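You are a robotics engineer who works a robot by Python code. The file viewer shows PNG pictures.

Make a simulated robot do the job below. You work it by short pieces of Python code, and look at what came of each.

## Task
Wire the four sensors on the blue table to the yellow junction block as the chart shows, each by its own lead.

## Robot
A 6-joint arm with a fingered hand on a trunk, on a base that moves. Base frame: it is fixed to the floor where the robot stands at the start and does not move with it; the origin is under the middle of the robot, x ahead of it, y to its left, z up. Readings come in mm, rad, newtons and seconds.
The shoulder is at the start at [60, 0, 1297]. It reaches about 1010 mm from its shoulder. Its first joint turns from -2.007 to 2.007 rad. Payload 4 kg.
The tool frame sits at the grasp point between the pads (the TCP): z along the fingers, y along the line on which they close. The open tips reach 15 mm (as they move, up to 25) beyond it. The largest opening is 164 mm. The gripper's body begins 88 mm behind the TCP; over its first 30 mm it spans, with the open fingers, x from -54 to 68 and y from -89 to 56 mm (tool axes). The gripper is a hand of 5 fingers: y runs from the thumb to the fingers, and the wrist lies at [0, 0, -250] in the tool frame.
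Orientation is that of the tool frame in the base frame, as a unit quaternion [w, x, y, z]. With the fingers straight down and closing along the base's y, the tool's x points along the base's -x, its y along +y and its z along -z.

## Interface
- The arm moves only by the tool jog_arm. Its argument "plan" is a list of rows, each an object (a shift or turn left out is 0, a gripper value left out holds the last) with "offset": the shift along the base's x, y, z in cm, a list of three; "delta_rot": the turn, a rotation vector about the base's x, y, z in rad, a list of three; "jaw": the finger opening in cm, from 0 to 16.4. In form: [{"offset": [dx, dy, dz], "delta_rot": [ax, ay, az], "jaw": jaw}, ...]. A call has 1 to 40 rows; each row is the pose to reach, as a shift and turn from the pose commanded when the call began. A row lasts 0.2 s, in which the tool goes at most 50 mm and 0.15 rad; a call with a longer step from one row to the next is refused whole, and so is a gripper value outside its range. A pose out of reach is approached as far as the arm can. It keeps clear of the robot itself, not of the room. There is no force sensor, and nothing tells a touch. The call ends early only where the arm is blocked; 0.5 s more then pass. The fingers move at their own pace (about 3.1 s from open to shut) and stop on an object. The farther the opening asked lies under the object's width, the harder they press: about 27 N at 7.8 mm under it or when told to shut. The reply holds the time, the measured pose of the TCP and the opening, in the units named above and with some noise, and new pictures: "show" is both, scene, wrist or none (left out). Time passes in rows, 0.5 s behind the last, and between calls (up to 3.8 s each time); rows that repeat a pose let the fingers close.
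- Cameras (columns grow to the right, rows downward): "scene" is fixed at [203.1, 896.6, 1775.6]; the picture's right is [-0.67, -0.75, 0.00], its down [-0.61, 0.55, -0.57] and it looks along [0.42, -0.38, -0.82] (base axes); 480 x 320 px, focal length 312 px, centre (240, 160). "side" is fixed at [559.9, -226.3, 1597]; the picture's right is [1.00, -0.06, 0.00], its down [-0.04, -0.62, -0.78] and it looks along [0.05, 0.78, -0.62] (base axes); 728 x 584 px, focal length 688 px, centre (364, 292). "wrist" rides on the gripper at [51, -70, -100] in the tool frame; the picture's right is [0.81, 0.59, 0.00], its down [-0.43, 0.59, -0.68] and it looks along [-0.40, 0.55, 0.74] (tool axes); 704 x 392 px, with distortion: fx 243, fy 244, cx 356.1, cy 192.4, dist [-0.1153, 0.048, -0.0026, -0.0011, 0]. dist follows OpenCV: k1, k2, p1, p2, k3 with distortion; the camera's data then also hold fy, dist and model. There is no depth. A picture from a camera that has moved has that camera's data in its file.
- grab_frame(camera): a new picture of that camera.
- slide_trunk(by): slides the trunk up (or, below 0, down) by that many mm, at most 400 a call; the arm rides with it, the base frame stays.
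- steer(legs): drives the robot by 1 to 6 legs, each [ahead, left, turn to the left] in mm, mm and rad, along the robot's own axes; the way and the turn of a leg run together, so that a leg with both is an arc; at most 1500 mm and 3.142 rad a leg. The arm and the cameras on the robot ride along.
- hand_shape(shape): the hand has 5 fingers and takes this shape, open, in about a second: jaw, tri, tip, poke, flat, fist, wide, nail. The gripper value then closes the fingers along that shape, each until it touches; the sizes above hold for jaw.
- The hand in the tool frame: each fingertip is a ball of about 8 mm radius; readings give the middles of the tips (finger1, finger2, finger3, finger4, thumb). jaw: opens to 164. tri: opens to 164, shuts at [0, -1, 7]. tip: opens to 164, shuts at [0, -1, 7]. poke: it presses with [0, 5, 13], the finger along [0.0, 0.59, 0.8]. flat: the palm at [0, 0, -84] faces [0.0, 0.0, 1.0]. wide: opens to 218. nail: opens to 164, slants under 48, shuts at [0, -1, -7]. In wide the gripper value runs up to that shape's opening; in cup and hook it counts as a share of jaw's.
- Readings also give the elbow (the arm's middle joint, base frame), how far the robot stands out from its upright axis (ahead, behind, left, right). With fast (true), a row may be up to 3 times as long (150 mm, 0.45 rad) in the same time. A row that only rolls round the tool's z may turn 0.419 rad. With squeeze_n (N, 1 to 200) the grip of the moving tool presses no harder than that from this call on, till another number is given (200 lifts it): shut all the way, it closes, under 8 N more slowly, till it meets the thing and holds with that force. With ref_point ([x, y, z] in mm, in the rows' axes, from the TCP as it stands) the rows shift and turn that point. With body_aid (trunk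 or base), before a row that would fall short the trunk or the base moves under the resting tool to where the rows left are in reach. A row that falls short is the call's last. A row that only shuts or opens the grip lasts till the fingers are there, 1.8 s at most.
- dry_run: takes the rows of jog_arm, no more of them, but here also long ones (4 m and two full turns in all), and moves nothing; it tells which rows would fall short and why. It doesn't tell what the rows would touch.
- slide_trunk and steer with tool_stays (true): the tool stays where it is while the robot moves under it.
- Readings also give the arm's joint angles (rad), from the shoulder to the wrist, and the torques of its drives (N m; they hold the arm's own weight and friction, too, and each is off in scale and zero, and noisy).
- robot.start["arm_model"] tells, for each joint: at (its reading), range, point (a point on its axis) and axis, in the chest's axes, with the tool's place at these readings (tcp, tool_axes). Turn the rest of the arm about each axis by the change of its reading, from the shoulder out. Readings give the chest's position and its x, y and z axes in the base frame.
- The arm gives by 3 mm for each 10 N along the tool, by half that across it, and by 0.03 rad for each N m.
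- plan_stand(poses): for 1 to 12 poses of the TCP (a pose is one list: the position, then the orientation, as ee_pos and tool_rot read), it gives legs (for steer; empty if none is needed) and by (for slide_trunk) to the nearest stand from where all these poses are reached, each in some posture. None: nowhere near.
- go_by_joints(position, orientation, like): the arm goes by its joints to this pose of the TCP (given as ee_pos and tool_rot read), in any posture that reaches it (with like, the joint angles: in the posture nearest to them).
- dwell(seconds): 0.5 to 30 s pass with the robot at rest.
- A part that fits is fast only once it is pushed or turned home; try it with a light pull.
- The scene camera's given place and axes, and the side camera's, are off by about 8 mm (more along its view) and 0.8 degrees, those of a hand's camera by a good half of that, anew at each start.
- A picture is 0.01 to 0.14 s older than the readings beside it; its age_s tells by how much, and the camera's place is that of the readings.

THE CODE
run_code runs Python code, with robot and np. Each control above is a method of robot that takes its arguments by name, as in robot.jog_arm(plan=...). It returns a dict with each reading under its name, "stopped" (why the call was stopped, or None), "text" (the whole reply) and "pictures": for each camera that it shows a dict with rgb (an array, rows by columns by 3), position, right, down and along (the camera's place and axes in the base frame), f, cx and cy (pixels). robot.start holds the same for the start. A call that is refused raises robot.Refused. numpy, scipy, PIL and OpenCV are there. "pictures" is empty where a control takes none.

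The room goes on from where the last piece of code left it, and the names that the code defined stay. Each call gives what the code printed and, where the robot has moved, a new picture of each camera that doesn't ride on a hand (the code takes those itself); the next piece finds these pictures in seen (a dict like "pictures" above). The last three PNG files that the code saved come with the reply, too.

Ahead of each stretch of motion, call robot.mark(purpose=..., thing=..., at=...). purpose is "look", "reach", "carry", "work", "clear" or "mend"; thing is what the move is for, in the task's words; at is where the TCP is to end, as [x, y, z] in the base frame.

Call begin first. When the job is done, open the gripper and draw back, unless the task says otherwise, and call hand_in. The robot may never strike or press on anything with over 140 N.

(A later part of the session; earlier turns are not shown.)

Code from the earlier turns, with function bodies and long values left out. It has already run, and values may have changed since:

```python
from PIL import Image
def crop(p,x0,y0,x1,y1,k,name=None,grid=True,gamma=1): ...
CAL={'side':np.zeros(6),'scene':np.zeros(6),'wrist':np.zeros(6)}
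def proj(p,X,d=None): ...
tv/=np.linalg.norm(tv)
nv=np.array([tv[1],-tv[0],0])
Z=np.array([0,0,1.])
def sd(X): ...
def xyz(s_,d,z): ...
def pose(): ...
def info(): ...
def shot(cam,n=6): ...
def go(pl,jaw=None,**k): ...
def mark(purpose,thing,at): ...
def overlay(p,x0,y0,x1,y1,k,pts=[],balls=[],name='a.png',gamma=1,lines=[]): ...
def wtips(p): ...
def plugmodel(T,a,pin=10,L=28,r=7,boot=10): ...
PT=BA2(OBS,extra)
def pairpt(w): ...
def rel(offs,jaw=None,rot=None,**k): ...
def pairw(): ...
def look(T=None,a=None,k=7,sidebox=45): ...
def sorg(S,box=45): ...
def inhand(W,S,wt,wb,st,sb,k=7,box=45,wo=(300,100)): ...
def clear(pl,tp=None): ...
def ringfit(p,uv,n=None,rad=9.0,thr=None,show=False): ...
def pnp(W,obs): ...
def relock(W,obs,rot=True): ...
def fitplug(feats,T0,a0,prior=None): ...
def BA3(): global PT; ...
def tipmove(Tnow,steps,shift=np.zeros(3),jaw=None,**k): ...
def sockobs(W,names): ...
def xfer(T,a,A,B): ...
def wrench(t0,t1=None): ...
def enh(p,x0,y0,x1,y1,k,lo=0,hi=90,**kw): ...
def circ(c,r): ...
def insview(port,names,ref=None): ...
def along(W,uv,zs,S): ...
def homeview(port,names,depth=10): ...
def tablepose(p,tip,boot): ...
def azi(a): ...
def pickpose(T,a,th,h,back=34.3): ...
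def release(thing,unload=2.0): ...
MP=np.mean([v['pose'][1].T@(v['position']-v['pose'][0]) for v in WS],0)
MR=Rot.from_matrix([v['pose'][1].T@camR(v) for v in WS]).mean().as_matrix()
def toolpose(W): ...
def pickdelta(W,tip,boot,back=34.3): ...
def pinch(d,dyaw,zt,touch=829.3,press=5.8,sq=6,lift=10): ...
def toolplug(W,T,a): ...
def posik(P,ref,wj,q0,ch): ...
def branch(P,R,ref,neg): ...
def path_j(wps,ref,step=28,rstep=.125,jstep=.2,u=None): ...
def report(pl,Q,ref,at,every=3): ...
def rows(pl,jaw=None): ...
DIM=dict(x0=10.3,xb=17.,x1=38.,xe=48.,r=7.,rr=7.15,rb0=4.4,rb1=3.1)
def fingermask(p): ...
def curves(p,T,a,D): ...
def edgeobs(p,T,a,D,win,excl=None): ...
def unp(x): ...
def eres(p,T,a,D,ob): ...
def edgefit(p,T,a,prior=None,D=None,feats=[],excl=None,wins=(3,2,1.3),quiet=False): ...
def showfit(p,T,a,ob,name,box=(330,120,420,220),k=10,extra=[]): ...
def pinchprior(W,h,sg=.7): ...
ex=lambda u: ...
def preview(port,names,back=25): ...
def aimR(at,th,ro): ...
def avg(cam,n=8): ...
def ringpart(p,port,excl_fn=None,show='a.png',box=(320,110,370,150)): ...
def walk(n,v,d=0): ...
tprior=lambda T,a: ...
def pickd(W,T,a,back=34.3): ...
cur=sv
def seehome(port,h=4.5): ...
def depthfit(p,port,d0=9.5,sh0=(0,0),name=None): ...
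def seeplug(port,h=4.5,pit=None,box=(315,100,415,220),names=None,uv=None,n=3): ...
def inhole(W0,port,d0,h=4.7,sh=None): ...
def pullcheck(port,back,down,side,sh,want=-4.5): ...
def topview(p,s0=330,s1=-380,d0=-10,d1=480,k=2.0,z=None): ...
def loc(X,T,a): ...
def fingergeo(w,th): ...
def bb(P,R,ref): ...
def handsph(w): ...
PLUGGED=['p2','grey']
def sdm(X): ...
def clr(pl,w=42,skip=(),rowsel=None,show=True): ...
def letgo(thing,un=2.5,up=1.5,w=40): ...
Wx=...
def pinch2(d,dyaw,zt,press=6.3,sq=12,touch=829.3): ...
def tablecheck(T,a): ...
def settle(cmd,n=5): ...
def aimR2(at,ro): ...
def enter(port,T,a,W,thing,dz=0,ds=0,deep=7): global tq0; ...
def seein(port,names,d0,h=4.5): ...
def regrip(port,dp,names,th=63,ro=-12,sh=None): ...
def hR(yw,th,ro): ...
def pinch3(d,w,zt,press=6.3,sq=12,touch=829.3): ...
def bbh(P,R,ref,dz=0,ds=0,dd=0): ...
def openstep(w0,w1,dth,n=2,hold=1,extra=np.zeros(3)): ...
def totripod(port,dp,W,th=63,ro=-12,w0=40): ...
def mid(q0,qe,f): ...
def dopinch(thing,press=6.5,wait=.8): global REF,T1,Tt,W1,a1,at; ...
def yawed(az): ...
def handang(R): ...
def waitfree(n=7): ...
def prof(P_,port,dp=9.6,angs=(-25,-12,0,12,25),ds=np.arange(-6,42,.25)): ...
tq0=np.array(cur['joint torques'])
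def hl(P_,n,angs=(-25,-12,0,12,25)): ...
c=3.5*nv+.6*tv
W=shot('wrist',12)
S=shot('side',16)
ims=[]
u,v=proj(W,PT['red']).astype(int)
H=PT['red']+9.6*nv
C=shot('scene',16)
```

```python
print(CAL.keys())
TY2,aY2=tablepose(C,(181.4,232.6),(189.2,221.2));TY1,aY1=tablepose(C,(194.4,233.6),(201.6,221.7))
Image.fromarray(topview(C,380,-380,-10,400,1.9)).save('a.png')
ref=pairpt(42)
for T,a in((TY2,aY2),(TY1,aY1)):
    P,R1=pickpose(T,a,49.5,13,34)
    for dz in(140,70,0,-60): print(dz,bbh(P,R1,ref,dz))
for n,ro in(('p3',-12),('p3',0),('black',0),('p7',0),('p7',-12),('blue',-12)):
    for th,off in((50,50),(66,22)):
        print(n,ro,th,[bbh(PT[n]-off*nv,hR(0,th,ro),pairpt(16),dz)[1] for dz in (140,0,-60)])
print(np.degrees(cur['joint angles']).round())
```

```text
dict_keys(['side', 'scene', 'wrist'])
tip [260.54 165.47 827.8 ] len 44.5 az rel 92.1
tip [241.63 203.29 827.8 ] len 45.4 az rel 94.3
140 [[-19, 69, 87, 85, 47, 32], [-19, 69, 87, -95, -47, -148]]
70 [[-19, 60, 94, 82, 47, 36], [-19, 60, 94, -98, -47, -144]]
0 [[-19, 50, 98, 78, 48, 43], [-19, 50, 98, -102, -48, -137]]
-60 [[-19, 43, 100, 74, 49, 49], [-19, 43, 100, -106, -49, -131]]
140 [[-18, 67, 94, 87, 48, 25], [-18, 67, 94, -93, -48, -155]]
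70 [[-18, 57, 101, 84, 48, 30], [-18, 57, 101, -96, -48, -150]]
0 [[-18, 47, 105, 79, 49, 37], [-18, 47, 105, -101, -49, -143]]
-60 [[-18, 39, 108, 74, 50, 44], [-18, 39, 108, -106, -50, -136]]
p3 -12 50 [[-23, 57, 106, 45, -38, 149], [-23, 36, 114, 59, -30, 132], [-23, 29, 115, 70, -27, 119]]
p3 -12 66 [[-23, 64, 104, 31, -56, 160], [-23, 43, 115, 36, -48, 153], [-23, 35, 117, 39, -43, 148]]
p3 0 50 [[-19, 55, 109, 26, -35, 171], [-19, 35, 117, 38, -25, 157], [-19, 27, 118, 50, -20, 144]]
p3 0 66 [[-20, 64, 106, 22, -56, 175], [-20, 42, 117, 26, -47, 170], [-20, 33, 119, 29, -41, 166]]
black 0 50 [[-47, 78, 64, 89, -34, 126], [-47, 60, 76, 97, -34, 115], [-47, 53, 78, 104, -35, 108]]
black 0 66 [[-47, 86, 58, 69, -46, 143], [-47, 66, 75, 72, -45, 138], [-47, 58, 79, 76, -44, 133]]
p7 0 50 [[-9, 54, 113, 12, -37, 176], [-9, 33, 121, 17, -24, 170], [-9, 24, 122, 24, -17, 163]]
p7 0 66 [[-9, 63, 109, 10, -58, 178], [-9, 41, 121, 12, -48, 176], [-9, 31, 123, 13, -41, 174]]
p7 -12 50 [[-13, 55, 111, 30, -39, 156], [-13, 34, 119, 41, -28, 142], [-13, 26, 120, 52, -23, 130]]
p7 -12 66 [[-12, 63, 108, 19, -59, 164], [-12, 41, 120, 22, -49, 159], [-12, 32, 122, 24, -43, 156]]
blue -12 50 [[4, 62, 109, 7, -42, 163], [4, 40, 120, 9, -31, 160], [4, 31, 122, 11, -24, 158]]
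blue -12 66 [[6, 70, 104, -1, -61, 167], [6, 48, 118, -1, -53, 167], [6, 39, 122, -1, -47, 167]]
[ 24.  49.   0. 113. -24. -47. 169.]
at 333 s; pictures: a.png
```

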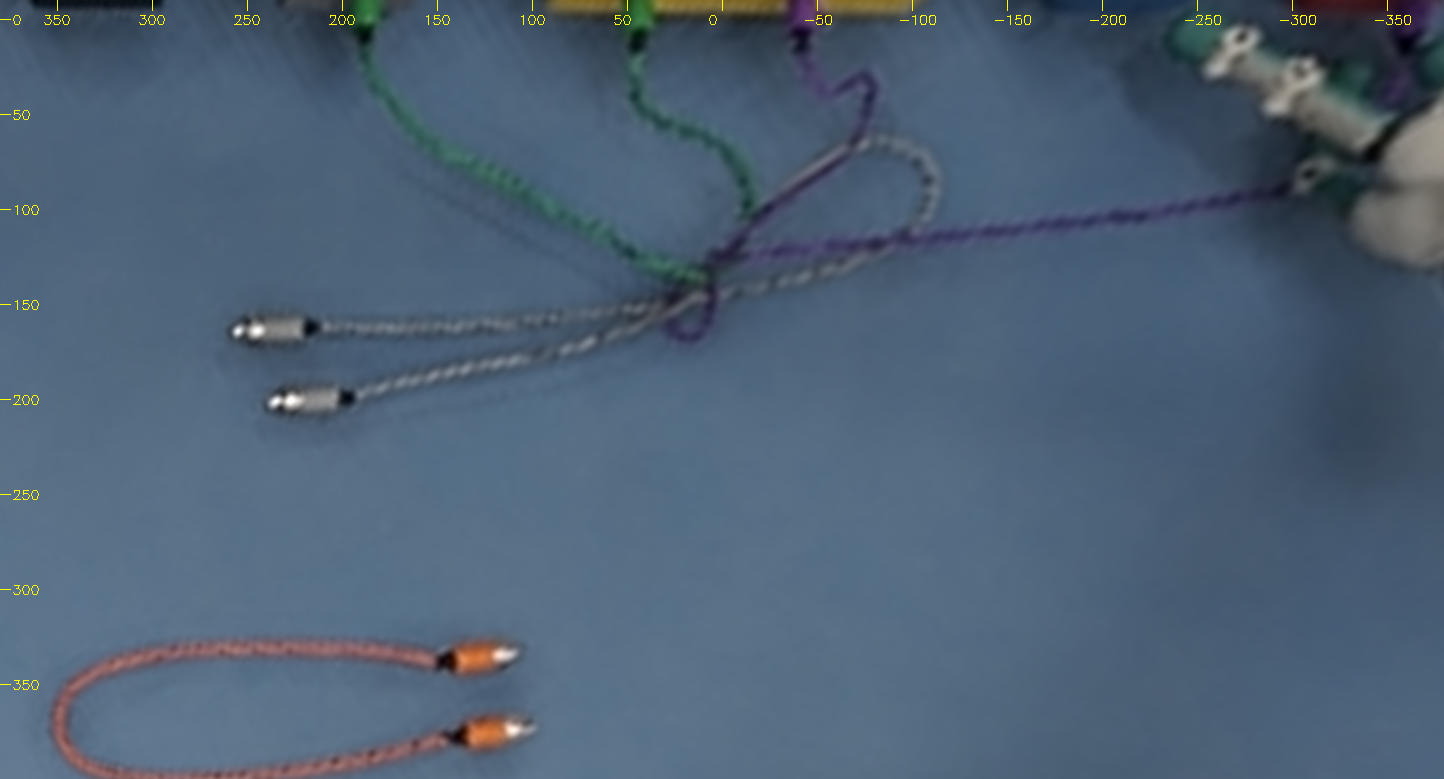

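```python
T,a=TY2,aY2;back=34
P,R1=pickpose(T,a,49.5,15,back);qe=branch(P,R1,ref,False);q0=np.array(cur['joint angles'])
e,R0=pose();C0=e+R0@ref
def wj(f5,f6,f7): return q0[4:]+(qe[4:]-q0[4:])*np.array([f5,f6,f7])
wps=[(C0+7*tv-10*nv+9*Z,q0[4:]),(C0+12*tv-24*nv+40*Z,wj(.01,.03,.01)),(xyz(-240,120,960),wj(.2,.25,.2)),(xyz(-60,165,985),wj(.6,.6,.6)),(xyz(120,166,925),wj(.92,.92,.92)),(P+22*Z-8*a,wj(1,1,1)),(P,qe[4:])]
pl,Q=path_j(wps,ref)
report(pl,Q,ref,np.array([0,-np.cos(.864),np.sin(.864)]),2);clr(pl,42)
def fakeW(p,R):
    V=dict(W);Rc=R@MR;V['position']=p+R@MP
    e,R0=toolpose(W);D=R@R0.T
    for k in('right','down','along'): V[k]=D@np.array(W[k])
    return V
X=xyz(10,140,835)
for i,(p,R) in enumerate(pl):
    V=fakeW(p,R);print(i,proj(V,X).round(),np.linalg.norm(V['position']-X).round(),end=' | ')
```

```text
0 [-333.   38.  850.] az 8.0 pitch 12.0 wrist [-310.  256.  984.] q [ 24.  49. 114. -24. -47. 169.]
2 [-325.   56.  883.] az 8.0 pitch 11.0 wrist [-299.  272. 1021.] q [ 23.  42. 119. -23. -45. 168.]
4 [-301.   84.  923.] az 10.0 pitch 6.0 wrist [-265.  289. 1076.] q [ 19.  31. 127. -17. -37. 161.]
6 [-261.  109.  951.] az 13.0 pitch -1.0 wrist [-220.  300. 1119.] q [ 14.  22. 132.  -8. -28. 150.]
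8 [-215.  131.  967.] az 18.0 pitch -9.0 wrist [-175.  305. 1152.] q [  7.  16. 135.   3. -18. 136.]
10 [-165.  147.  977.] az 25.0 pitch -15.0 wrist [-137.  305. 1178.] q [  1.  11. 135.  14.  -8. 122.]
12 [-113.  158.  983.] az 34.0 pitch -20.0 wrist [-107.  299. 1198.] q [ -4.   9. 133.  26.   1. 107.]
14 [-59. 165. 985.] az 46.0 pitch -22.0 wrist [ -84.  286. 1211.] q [ -7.  10. 130.  37.  10.  93.]
16 [ -5. 168. 976.] az 58.0 pitch -21.0 wrist [ -69.  261. 1207.] q [ -9.  13. 126.  49.  20.  79.]
18 [ 49. 167. 956.] az 69.0 pitch -16.0 wrist [ -57.  231. 1183.] q [-10.  20. 120.  59.  30.  66.]
20 [101. 166. 933.] az 78.0 pitch -10.0 wrist [ -39.  205. 1146.] q [-11.  28. 115.  68.  38.  56.]
22 [154. 165. 910.] az 85.0 pitch -4.0 wrist [ -10.  185. 1108.] q [-14.  36. 110.  73.  44.  48.]
24 [202. 164. 882.] az 90.0 pitch -0.0 wrist [  23.  168. 1067.] q [-17.  44. 103.  77.  47.  43.]
26 [223. 164. 849.] az 92.0 pitch 0.0 wrist [  43.  159. 1033.] q [-19.  49.  99.  78.  48.  43.]
27 [224. 164. 844.] az 92.0 pitch -0.0 wrist [  44.  158. 1029.] q [-19.  50.  98.  78.  48.  43.]
rows 28 margin 3.0
tips min d [18. 36. 40. 35. 14.] min z [902. 845. 843. 877. 884.]
clear: {'table': (9.3, 0, 'f3'), 'red': (7.7, 0, 'th'), 'plug_red': (4.2, 1, 'f2')}
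0 [-106.  503.] 394.0 | 1 [-23. 444.] 393.0 | 2 [ 43. 400.] 397.0 | 3 [ 84. 363.] 397.0 | 4 [106. 333.] 390.0 | 5 [121. 305.] 380.0 | 6 [135. 277.] 369.0 | 7 [147. 249.] 357.0 | 8 [162. 221.] 344.0 | 9 [180. 195.] 332.0 | 10 [201. 172.] 322.0 | 11 [227. 154.] 314.0 | 12 [255. 140.] 307.0 | 13 [285. 131.] 302.0 | 14 [316. 127.] 299.0 | 15 [349. 130.] 294.0 | 16 [380. 138.] 287.0 | 17 [411. 154.] 279.0 | 18 [439. 176.] 271.0 | 19 [464. 205.] 264.0 | 20 [485. 240.] 258.0 | 21 [504. 279.] 255.0 | 22 [521. 326.] 255.0 | 23 [538. 384.] 256.0 | 24 [567. 468.] 256.0 | 25 [623. 599.] 254.0 | 26 [690. 739.] 249.0 | 27 [723. 808.] 248.0 |
at 333 s; pictures: none, as the robot has not moved
```

```python
mark('reach','grey lead plug for port 3',pl[-1][0])
plA,plB=pl[:17],pl[17:]
go(plA,42,squeeze_n=12)
W=shot('wrist',6);S=shot('side',12)
Image.fromarray(W['rgb']).resize((1408,784),Image.BICUBIC).save('a.png')
u,v=proj(W,xyz(-10,125,830)).astype(int);crop(W,u-75,v-65,u+75,v+65,8,'b.png',gamma=.7)
H=PT['red']+9.6*nv;u,v=proj(S,H-22*nv).astype(int)
Image.fromarray(np.hstack([overlay(S,u-20,v-14,u+20,v+14,18,lines=plugmodel(H,nv)+[circ(H-18.2*nv,6.8),circ(PT['red'],9)],name=None,gamma=.7),crop(S,u-20,v-14,u+20,v+14,18,gamma=.7)])).save('c.png')
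```

```text
t 338.1 stopped None tcp [687.4 546.8 992.6] sd [ 13.16 164.44 992.6 ] w 41.6 q [ -8.  13.   0. 126.  48.  21.  80.] 
 tips [[112.6, -37.1, -11.1], [17.3, 23.0, 7.5], [-16.9, 24.3, 7.4], [-113.9, -37.3, -11.1], [0.2, -29.1, 6.5]] 
 torq [-0.71, -15.59, 0.79, -9.29, 0.29, -0.19, -0.14]
 miss [-1.15  0.01  0.31] [-0.15  0.1  -0.02]
at 338 s; pictures: scene, side, a.png, b.png, c.png
```

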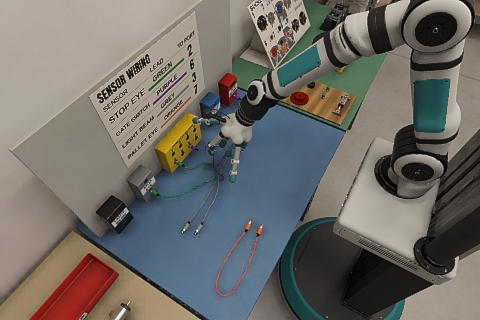

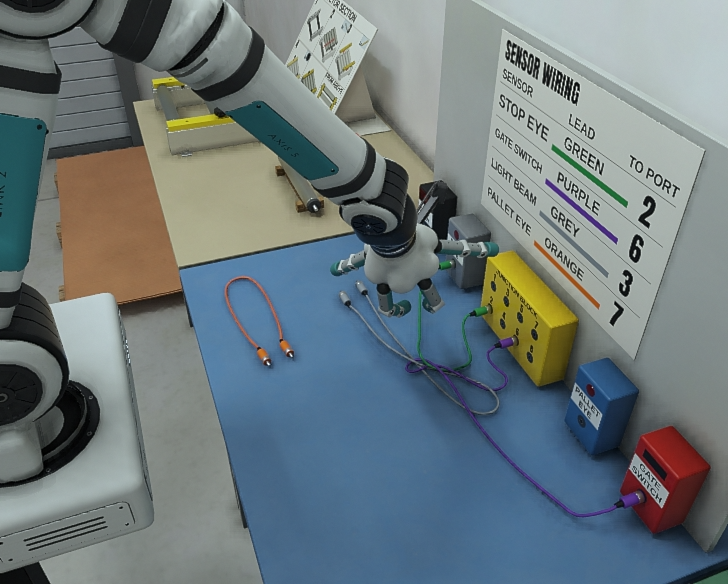

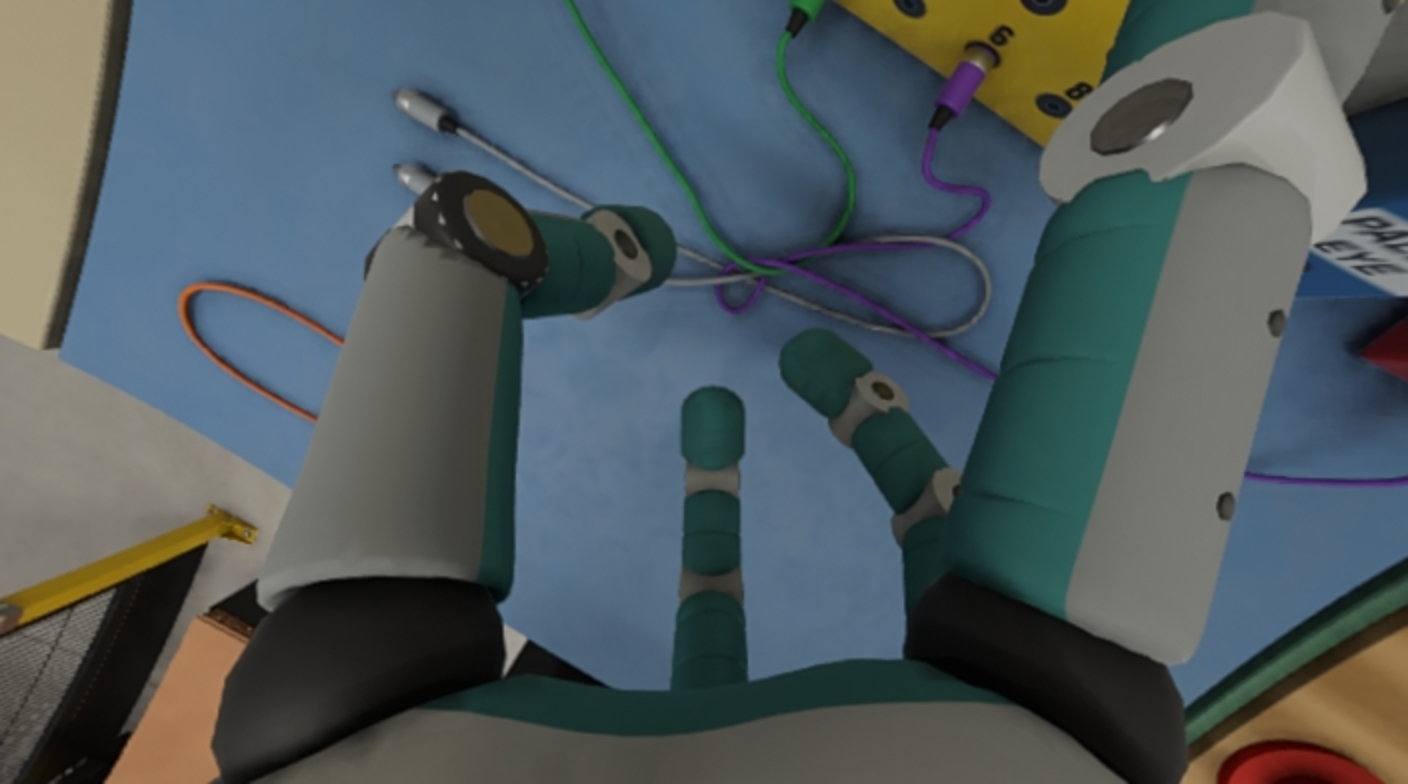

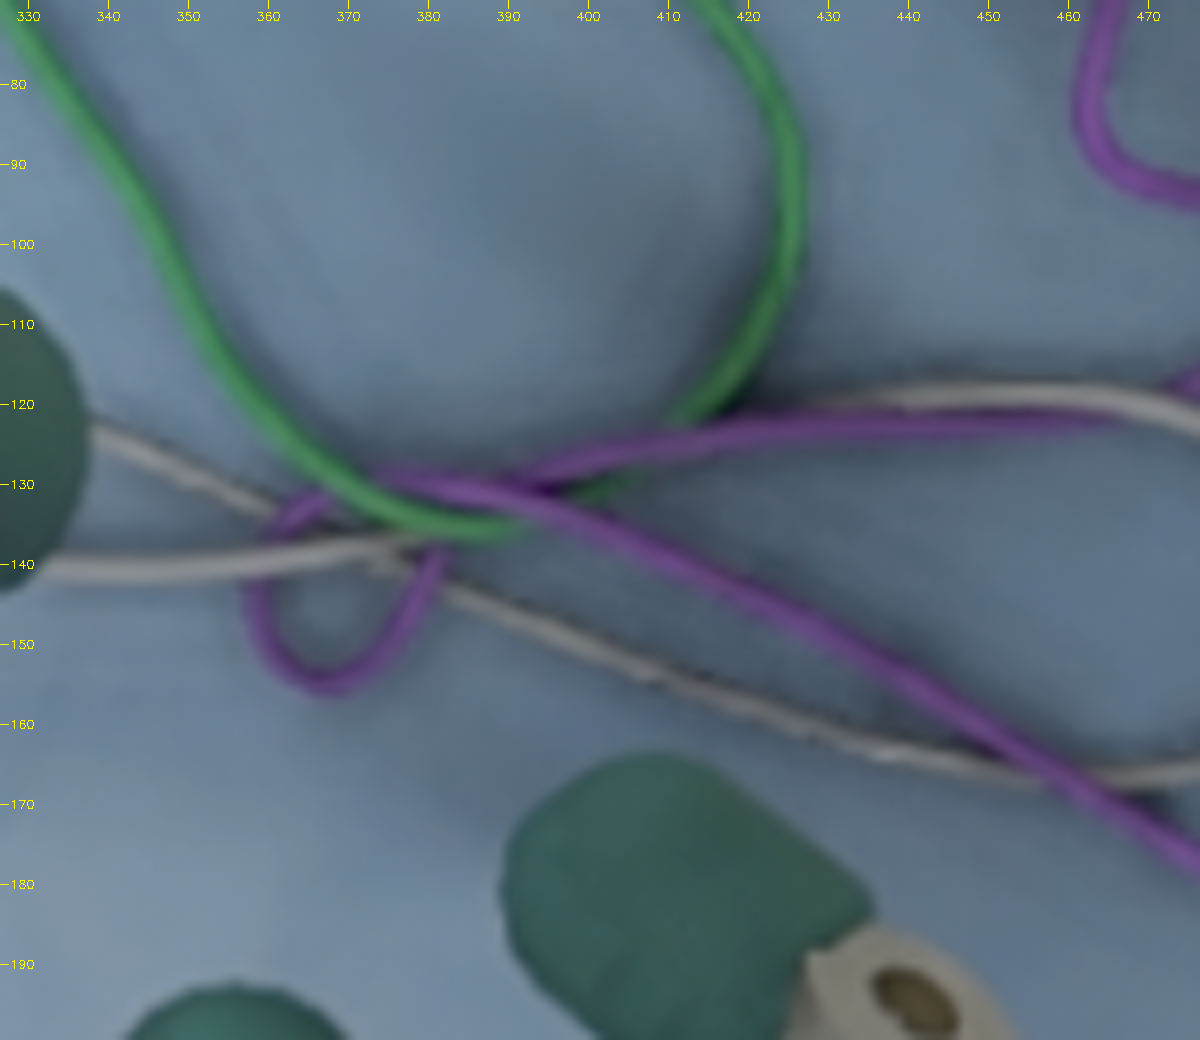

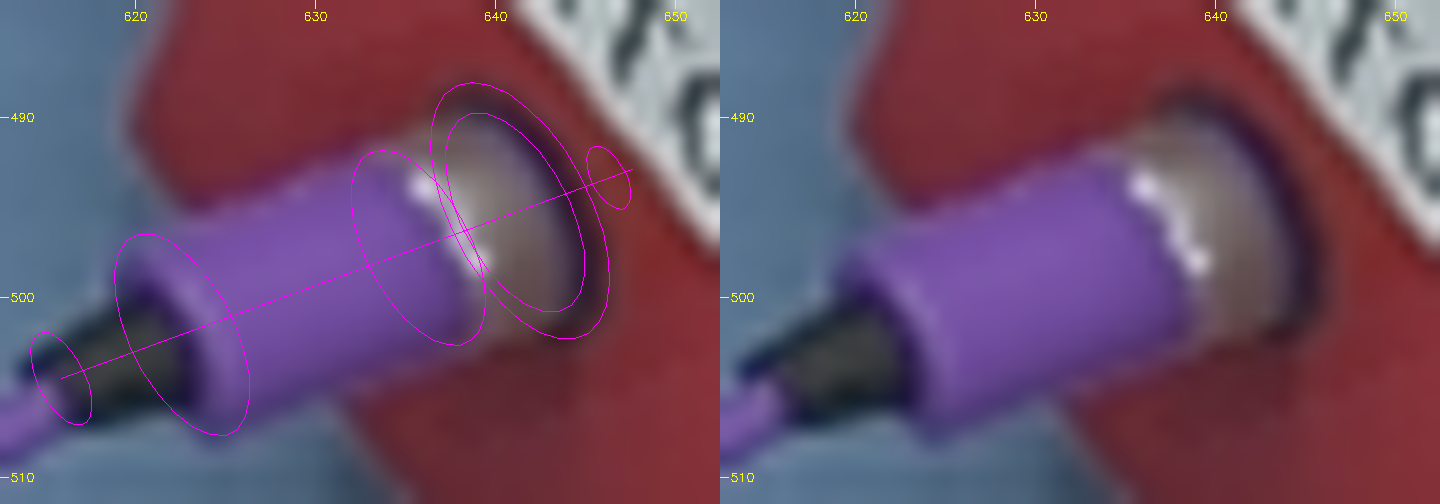

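```python
print([(n,hl(S,n)) for n in('p2','p6','red')])
Sred=S;Wtangle=W
T_,a_,ob=edgefit(S,TY2,aY2,prior=tprior,wins=(4,3,2,1.3))
T1_,a1_,ob1=edgefit(S,TY1,aY1,prior=tprior,wins=(4,3,2,1.3))
Tw,aw,obw=edgefit(W,T_,a_,prior=tprior,wins=(4,3,2,1.3))
overlay(S,330,272,380,315,20,lines=plugmodel(T_,a_)+plugmodel(T1_,a1_),name='a.png',gamma=.7)
overlay(W,185,35,245,100,14,lines=plugmodel(Tw,aw)+plugmodel(T1_,a1_),name='b.png',gamma=.7)
Image.fromarray(topview(S,520,-150,-60,400,1.9)).save('c.png')
```

```text
[('p2', (np.float64(9.25), np.float64(-0.25), np.float64(9.5))), ('p6', (np.float64(9.0), np.float64(0.0), np.float64(9.0))), ('red', (np.float64(10.0), np.float64(0.25), np.float64(9.75)))]
fit: tip [259.24 163.85 827.6 ] yaw 91.1 pitch 0.0 n 55 rms 0.27 sig [0.55 0.46 0.1 ] [1.01 0.18]
fit: tip [241.66 203.57 827.6 ] yaw 93.1 pitch 0.1 n 54 rms 0.24 sig [0.64 0.42 0.1 ] [1.11 0.18]
fit: tip [258.75 162.98 827.62] yaw 90.7 pitch 0.0 n 52 rms 0.51 sig [0.43 0.29 0.1 ] [0.74 0.17]
at 338 s; pictures: a.png, b.png, c.png
```

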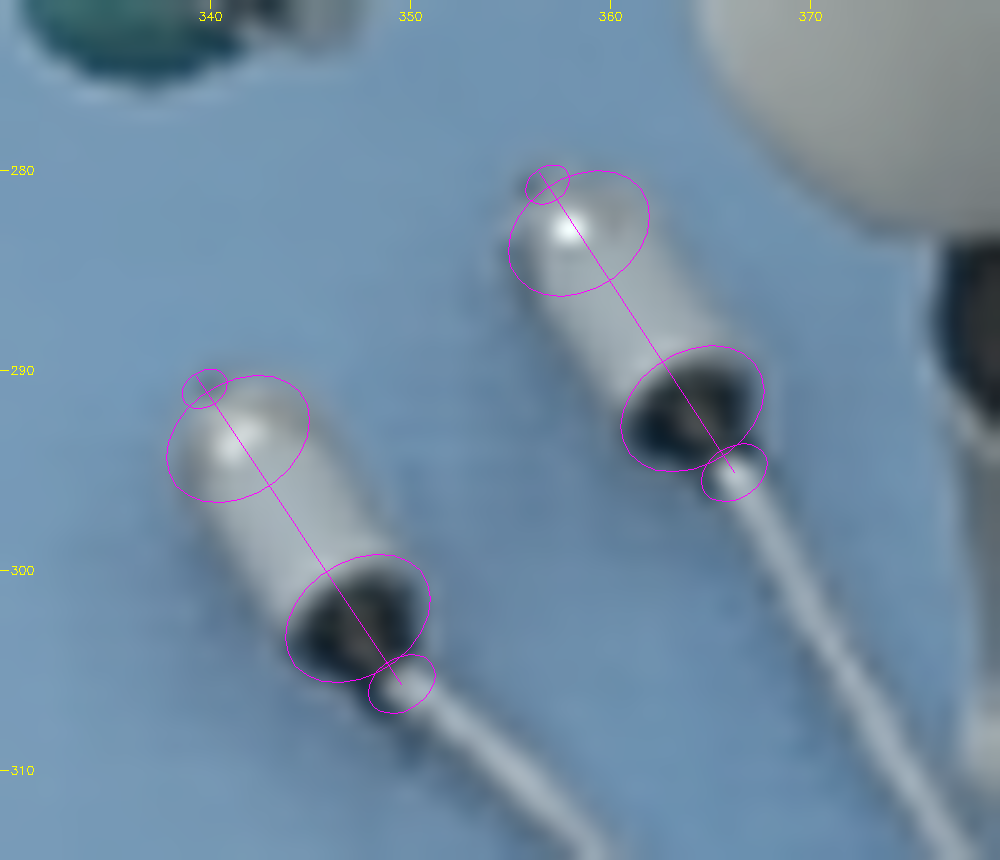

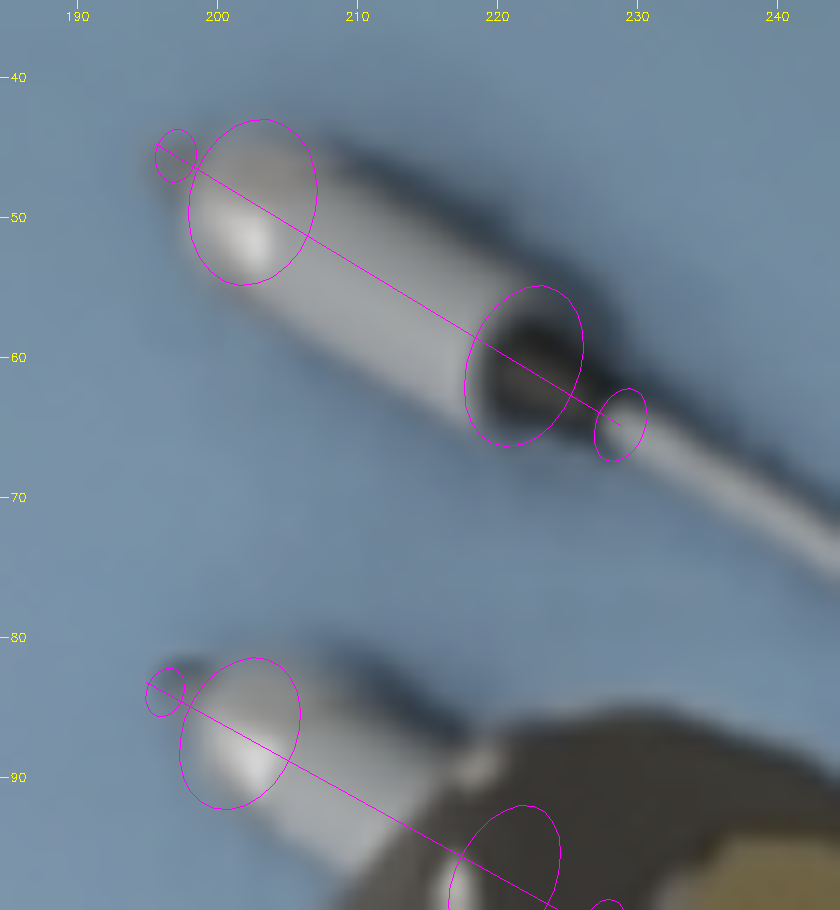

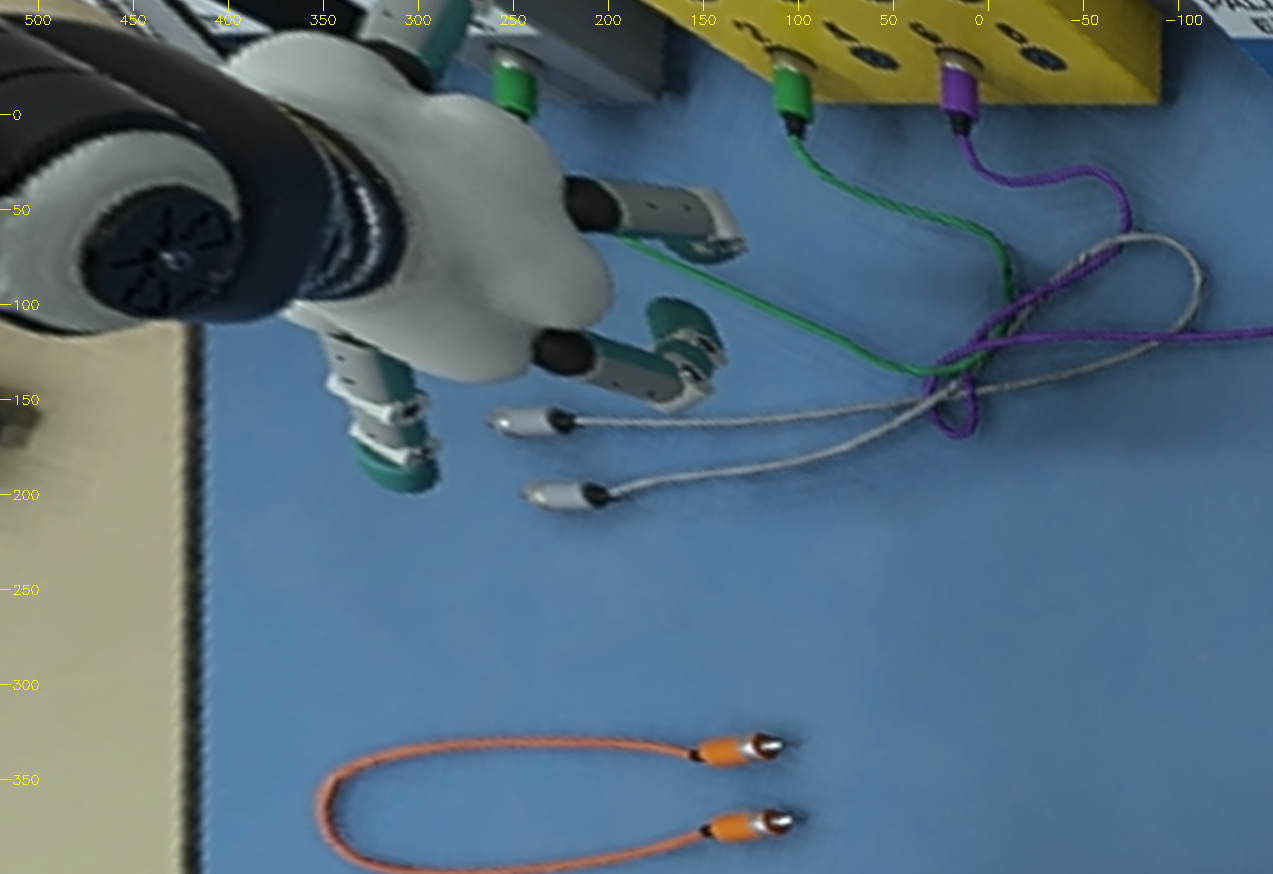

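```python
T=(T_+Tw)/2;a=(a_+aw)/2;a[2]=0;a/=np.linalg.norm(a);TY1,aY1=T1_,a1_
P,R1=pickpose(T,a,49.5,13,back);qe=branch(P,R1,ref,False);q0=np.array(cur['joint angles'])
wps=[(xyz(120,165,920),wj(.72,.72,.72)),(P+20*Z-8*a,wj(1,1,1)),(P,qe[4:])]
pl,Q=path_j(wps,ref)
report(pl,Q,ref,np.array([0,-np.cos(.864),np.sin(.864)]),3);clr(pl,42)
mark('reach','grey lead plug for LIGHT BEAM',pl[-1][0])
go(pl,42,squeeze_n=12)
W,S=look(T,a)
T,a,ob=edgefit(W,T,a,prior=tprior,wins=(6,3,2,1.3));showfit(W,T,a,ob,'c.png',box=(320,110,430,220),k=8)
d,dyaw,zt=pickd(W,T,a,back)
```

```text
0 [  7. 169. 972.] az 61.0 pitch -20.0 wrist [ -66.  254. 1204.] q [ -9.  15. 125.  51.  23.  76.]
3 [ 83. 166. 939.] az 75.0 pitch -12.0 wrist [ -46.  213. 1157.] q [-10.  26. 117.  65.  35.  59.]
6 [157. 164. 903.] az 84.0 pitch -4.0 wrist [  -8.  184. 1100.] q [-14.  37. 109.  75.  43.  48.]
9 [219. 163. 854.] az 91.0 pitch 0.0 wrist [  38.  162. 1038.] q [-18.  48. 100.  79.  47.  42.]
10 [222. 163. 842.] az 91.0 pitch -0.0 wrist [  43.  160. 1027.] q [-19.  50.  99.  79.  47.  42.]
rows 11 margin 22.3
tips min d [ 50. 145. 180. 259. 154.] min z [900. 842. 841. 900. 882.]
clear: {'table': (12.5, 10, 'f2')}
t 340.8 stopped None tcp [624.5 756.1 865.5] sd [231.71 163.6  865.5 ] w 41.6 q [-18.  50.   0.  99.  79.  47.  42.] 
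 tips [[112.6, -37.1, -11.1], [17.3, 23.0, 7.5], [-16.9, 24.3, 7.4], [-113.9, -37.3, -11.1], [0.2, -29.1, 6.5]] 
 torq [-0.91, -25.57, 0.74, -7.21, 0.59, 0.57, -0.13]
 miss [-0.3  -1.12  1.14] [ 0.03  0.1  -0.24]
fit: tip [259.55 166.94 827.61] yaw 98.2 pitch -0.0 n 27 rms 0.5 sig [0.34 0.19 0.1 ] [0.75 0.17]
shift along 1.7 left -0.6 yaw 7.5 pair z 843.0 842.6
at 341 s; pictures: scene, side, a.png, b.png, c.png
```

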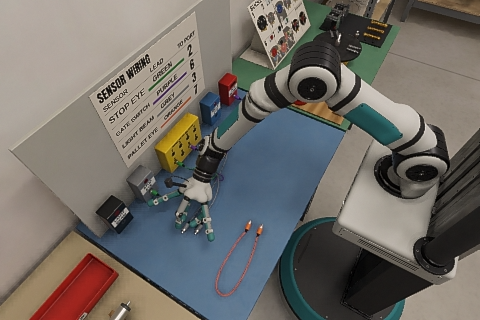

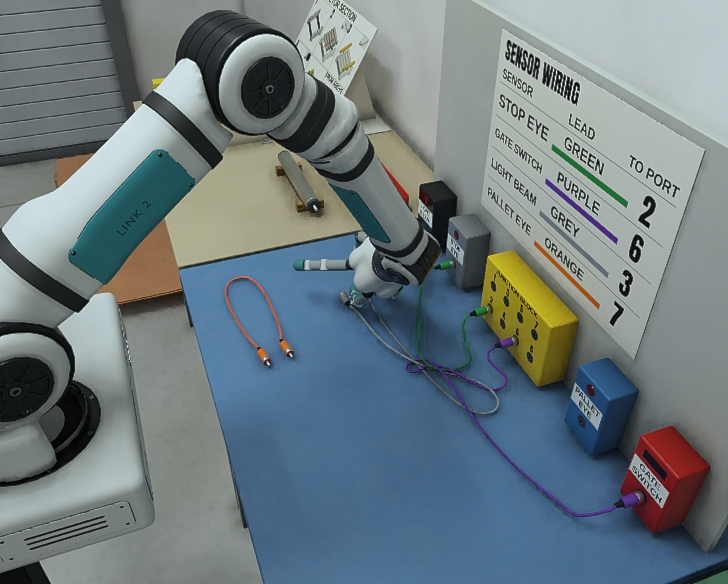

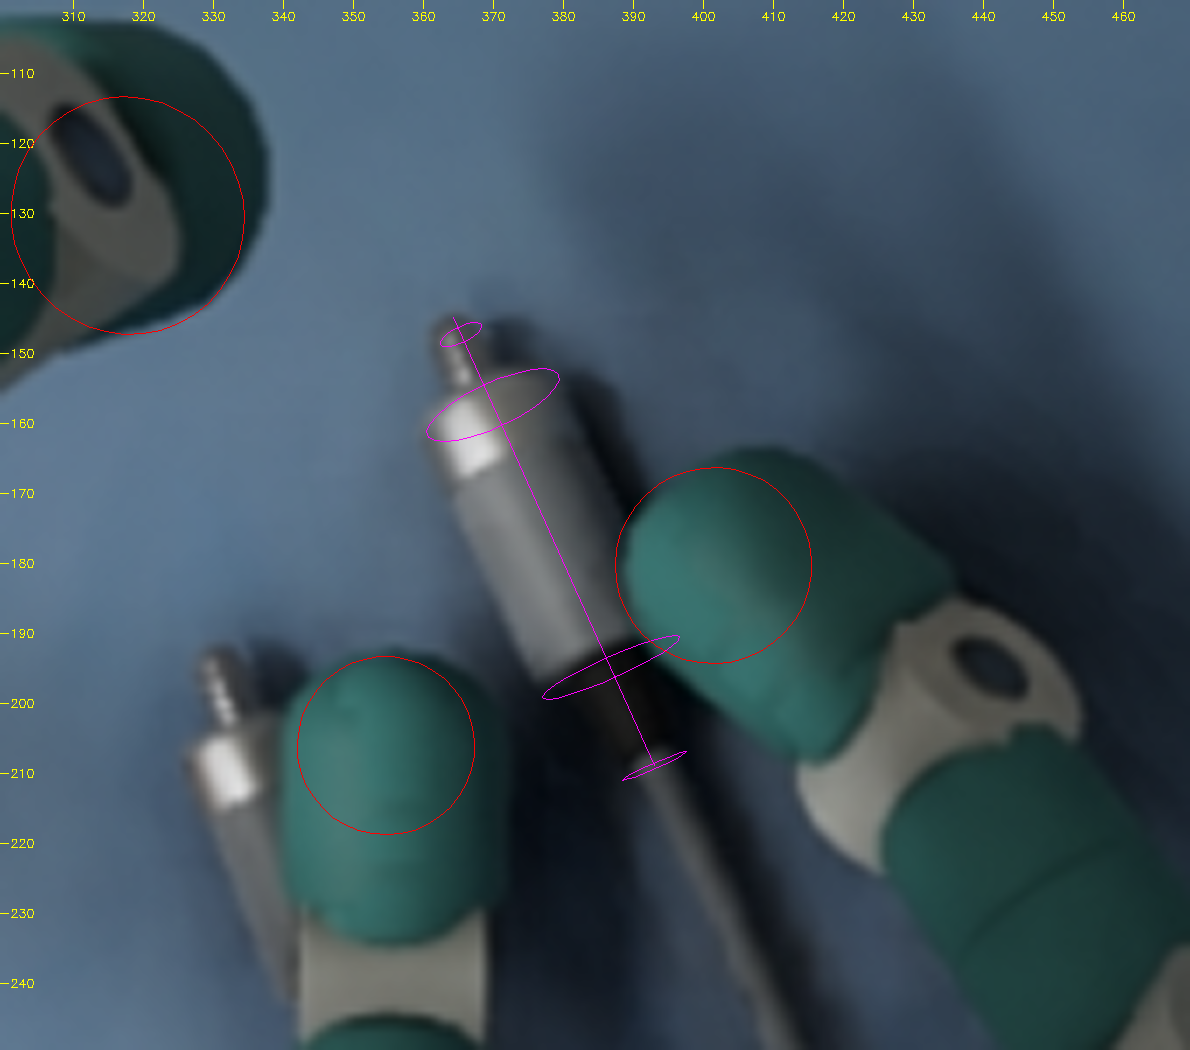

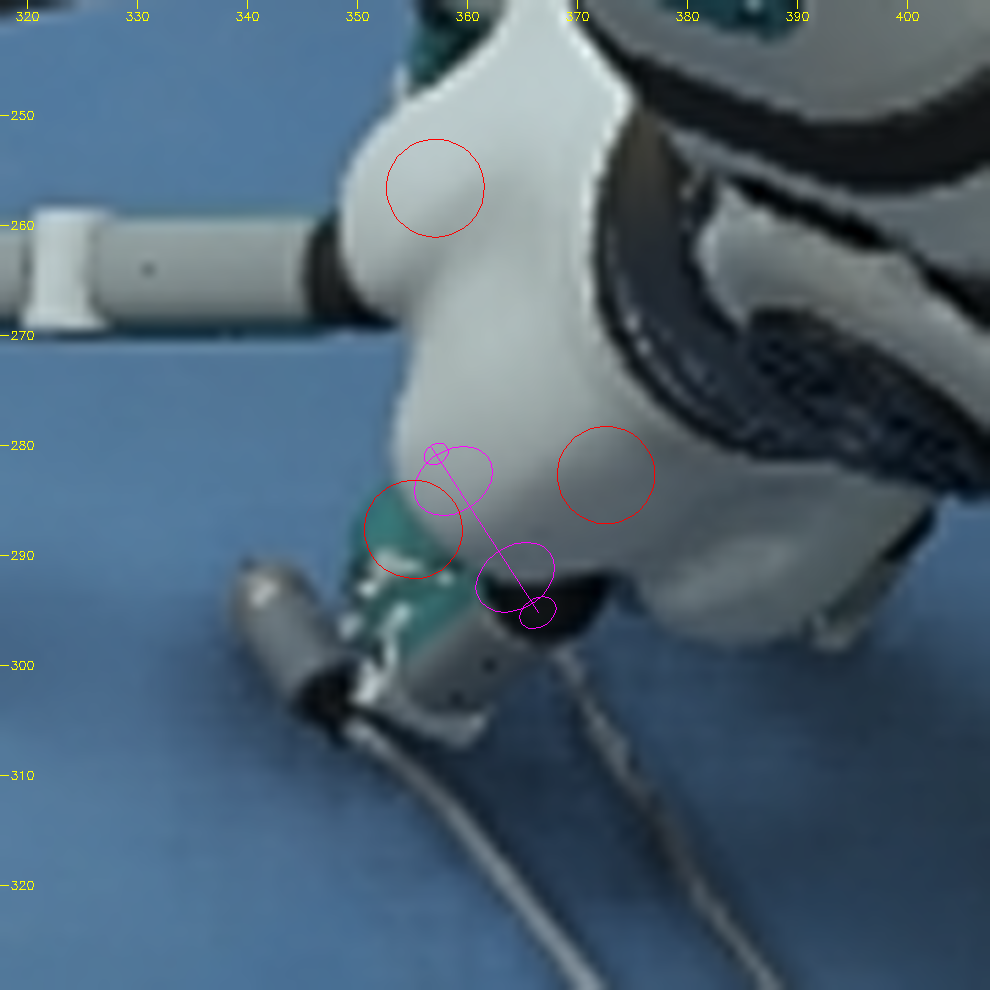

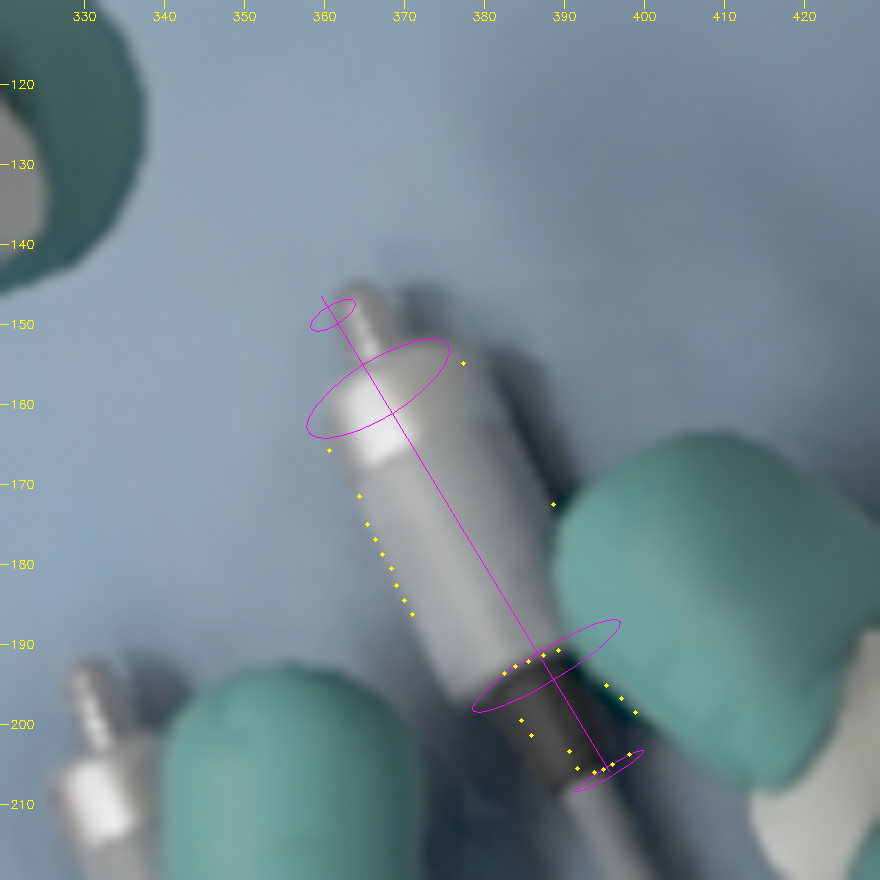

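```python
T0=(T_+Tw)/2;a0=(a_+aw)/2
DG=dict(DIM,chroma=0)
T,a,ob=edgefit(W,T0,a0,prior=tprior,D=DG,wins=(2,1.5,1.3),feats=[(W,np.array([364.9,146.8]),2.0,.3)]);showfit(W,T,a,ob,'c.png',box=(340,130,420,220),k=11)
d,dyaw,zt=pickd(W,T,a,back)
```

```text
fit: tip [260.05 163.03 827.64] yaw 89.3 pitch -0.0 n 48 rms 0.46 sig [0.2  0.11 0.11] [0.42 0.18]
shift along 1.9 left 1.4 yaw -1.4 pair z 843.0 842.6
at 341 s; pictures: c.png
```

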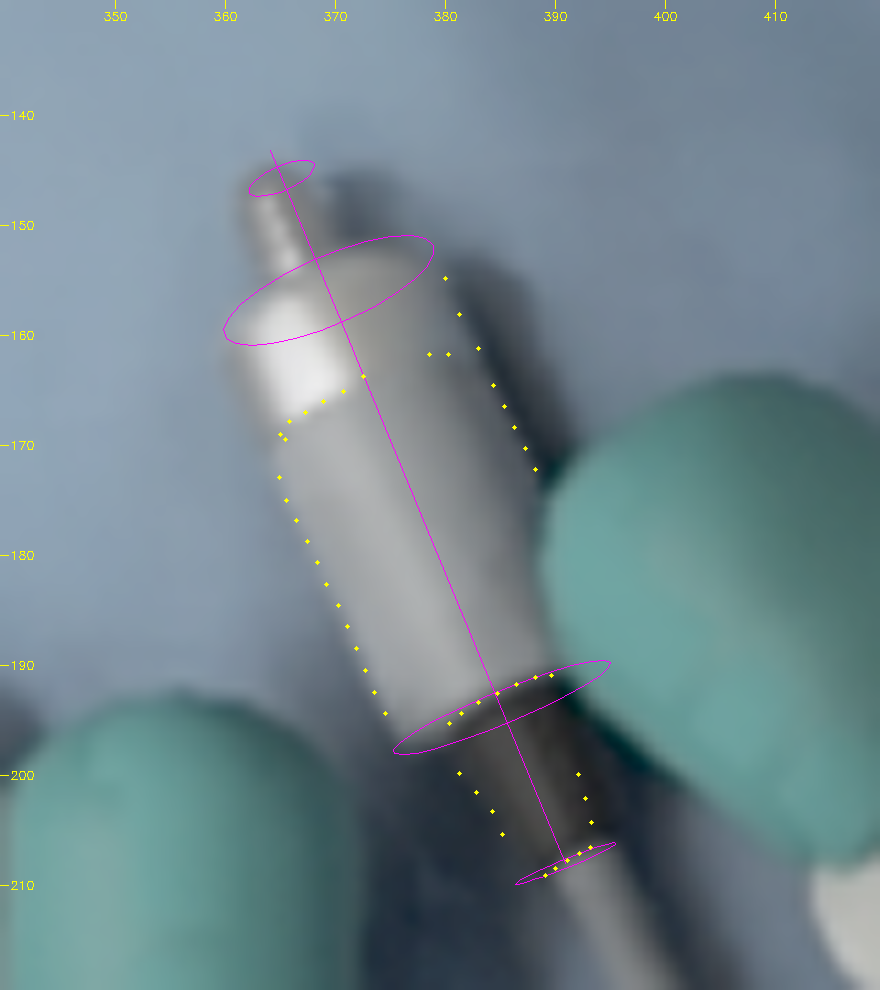

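```python
DIM['chroma']=0
d=d-.25*np.cross(Z,a);dyaw=np.radians(-.8)
dopinch('grey lead plug for LIGHT BEAM')
```

```text
t 344.0 stopped None tcp [622.3 759.8 843.4] sd [235.89 164.62 843.4 ] w 17.8 q [-19.  52.   0.  99.  82.  47.  40.] 
 tips [[90.3, -28.7, 5.6], [12.2, 7.3, 4.3], [-11.7, 6.9, 4.1], [-91.2, -29.9, 4.8], [-0.1, -6.7, 0.9]] 
 torq [-1.06, -25.41, 0.92, -7.39, 0.47, 0.67, -0.09]
t 344.6 stopped None tcp [623.1 759.  845.4] sd [234.89 164.09 845.4 ] w 16.3 q [-19.  52.   0.  99.  82.  47.  40.] 
 tips [[112.3, -36.0, -10.3], [12.2, 13.6, 8.2], [-12.9, 14.6, 7.7], [-106.9, -34.1, -5.2], [-0.2, -16.6, 6.4]] 
 torq [-0.29, -23.1, 0.77, -6.26, 0.1, 0.07, -0.07]
pair [231.78 164.45 829.51]
[(344.0, 17.8, [12.2, 7.3, 4.3], [-11.7, 6.9, 4.1], -91.2), (344.6, 16.3, [12.2, 13.6, 8.2], [-12.9, 14.6, 7.7], -106.9), (345.4, 16.6, [12.4, 14.0, 6.8], [-11.8, 14.6, 7.9], -106.2)]
fit: tip [265.73 164.03 827.68] yaw 89.7 pitch -0.1 n 40 rms 0.43 sig [0.19 0.1  0.14] [0.4  0.19]
tip in tool [ 0.16 -5.83 35.28] theta 49.5 yaw 0.4 pinch behind tip 34.3 pair above axis 2.8 lat 0.4
pic-reading [0.17 0.14 0.88]
tip in tool [ 0.16 -5.83 35.28] theta 49.5 yaw 0.4 pinch behind tip 34.3 pair above axis 2.8 lat 0.4
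at 345 s; pictures: scene, side, a.png, b.png
```

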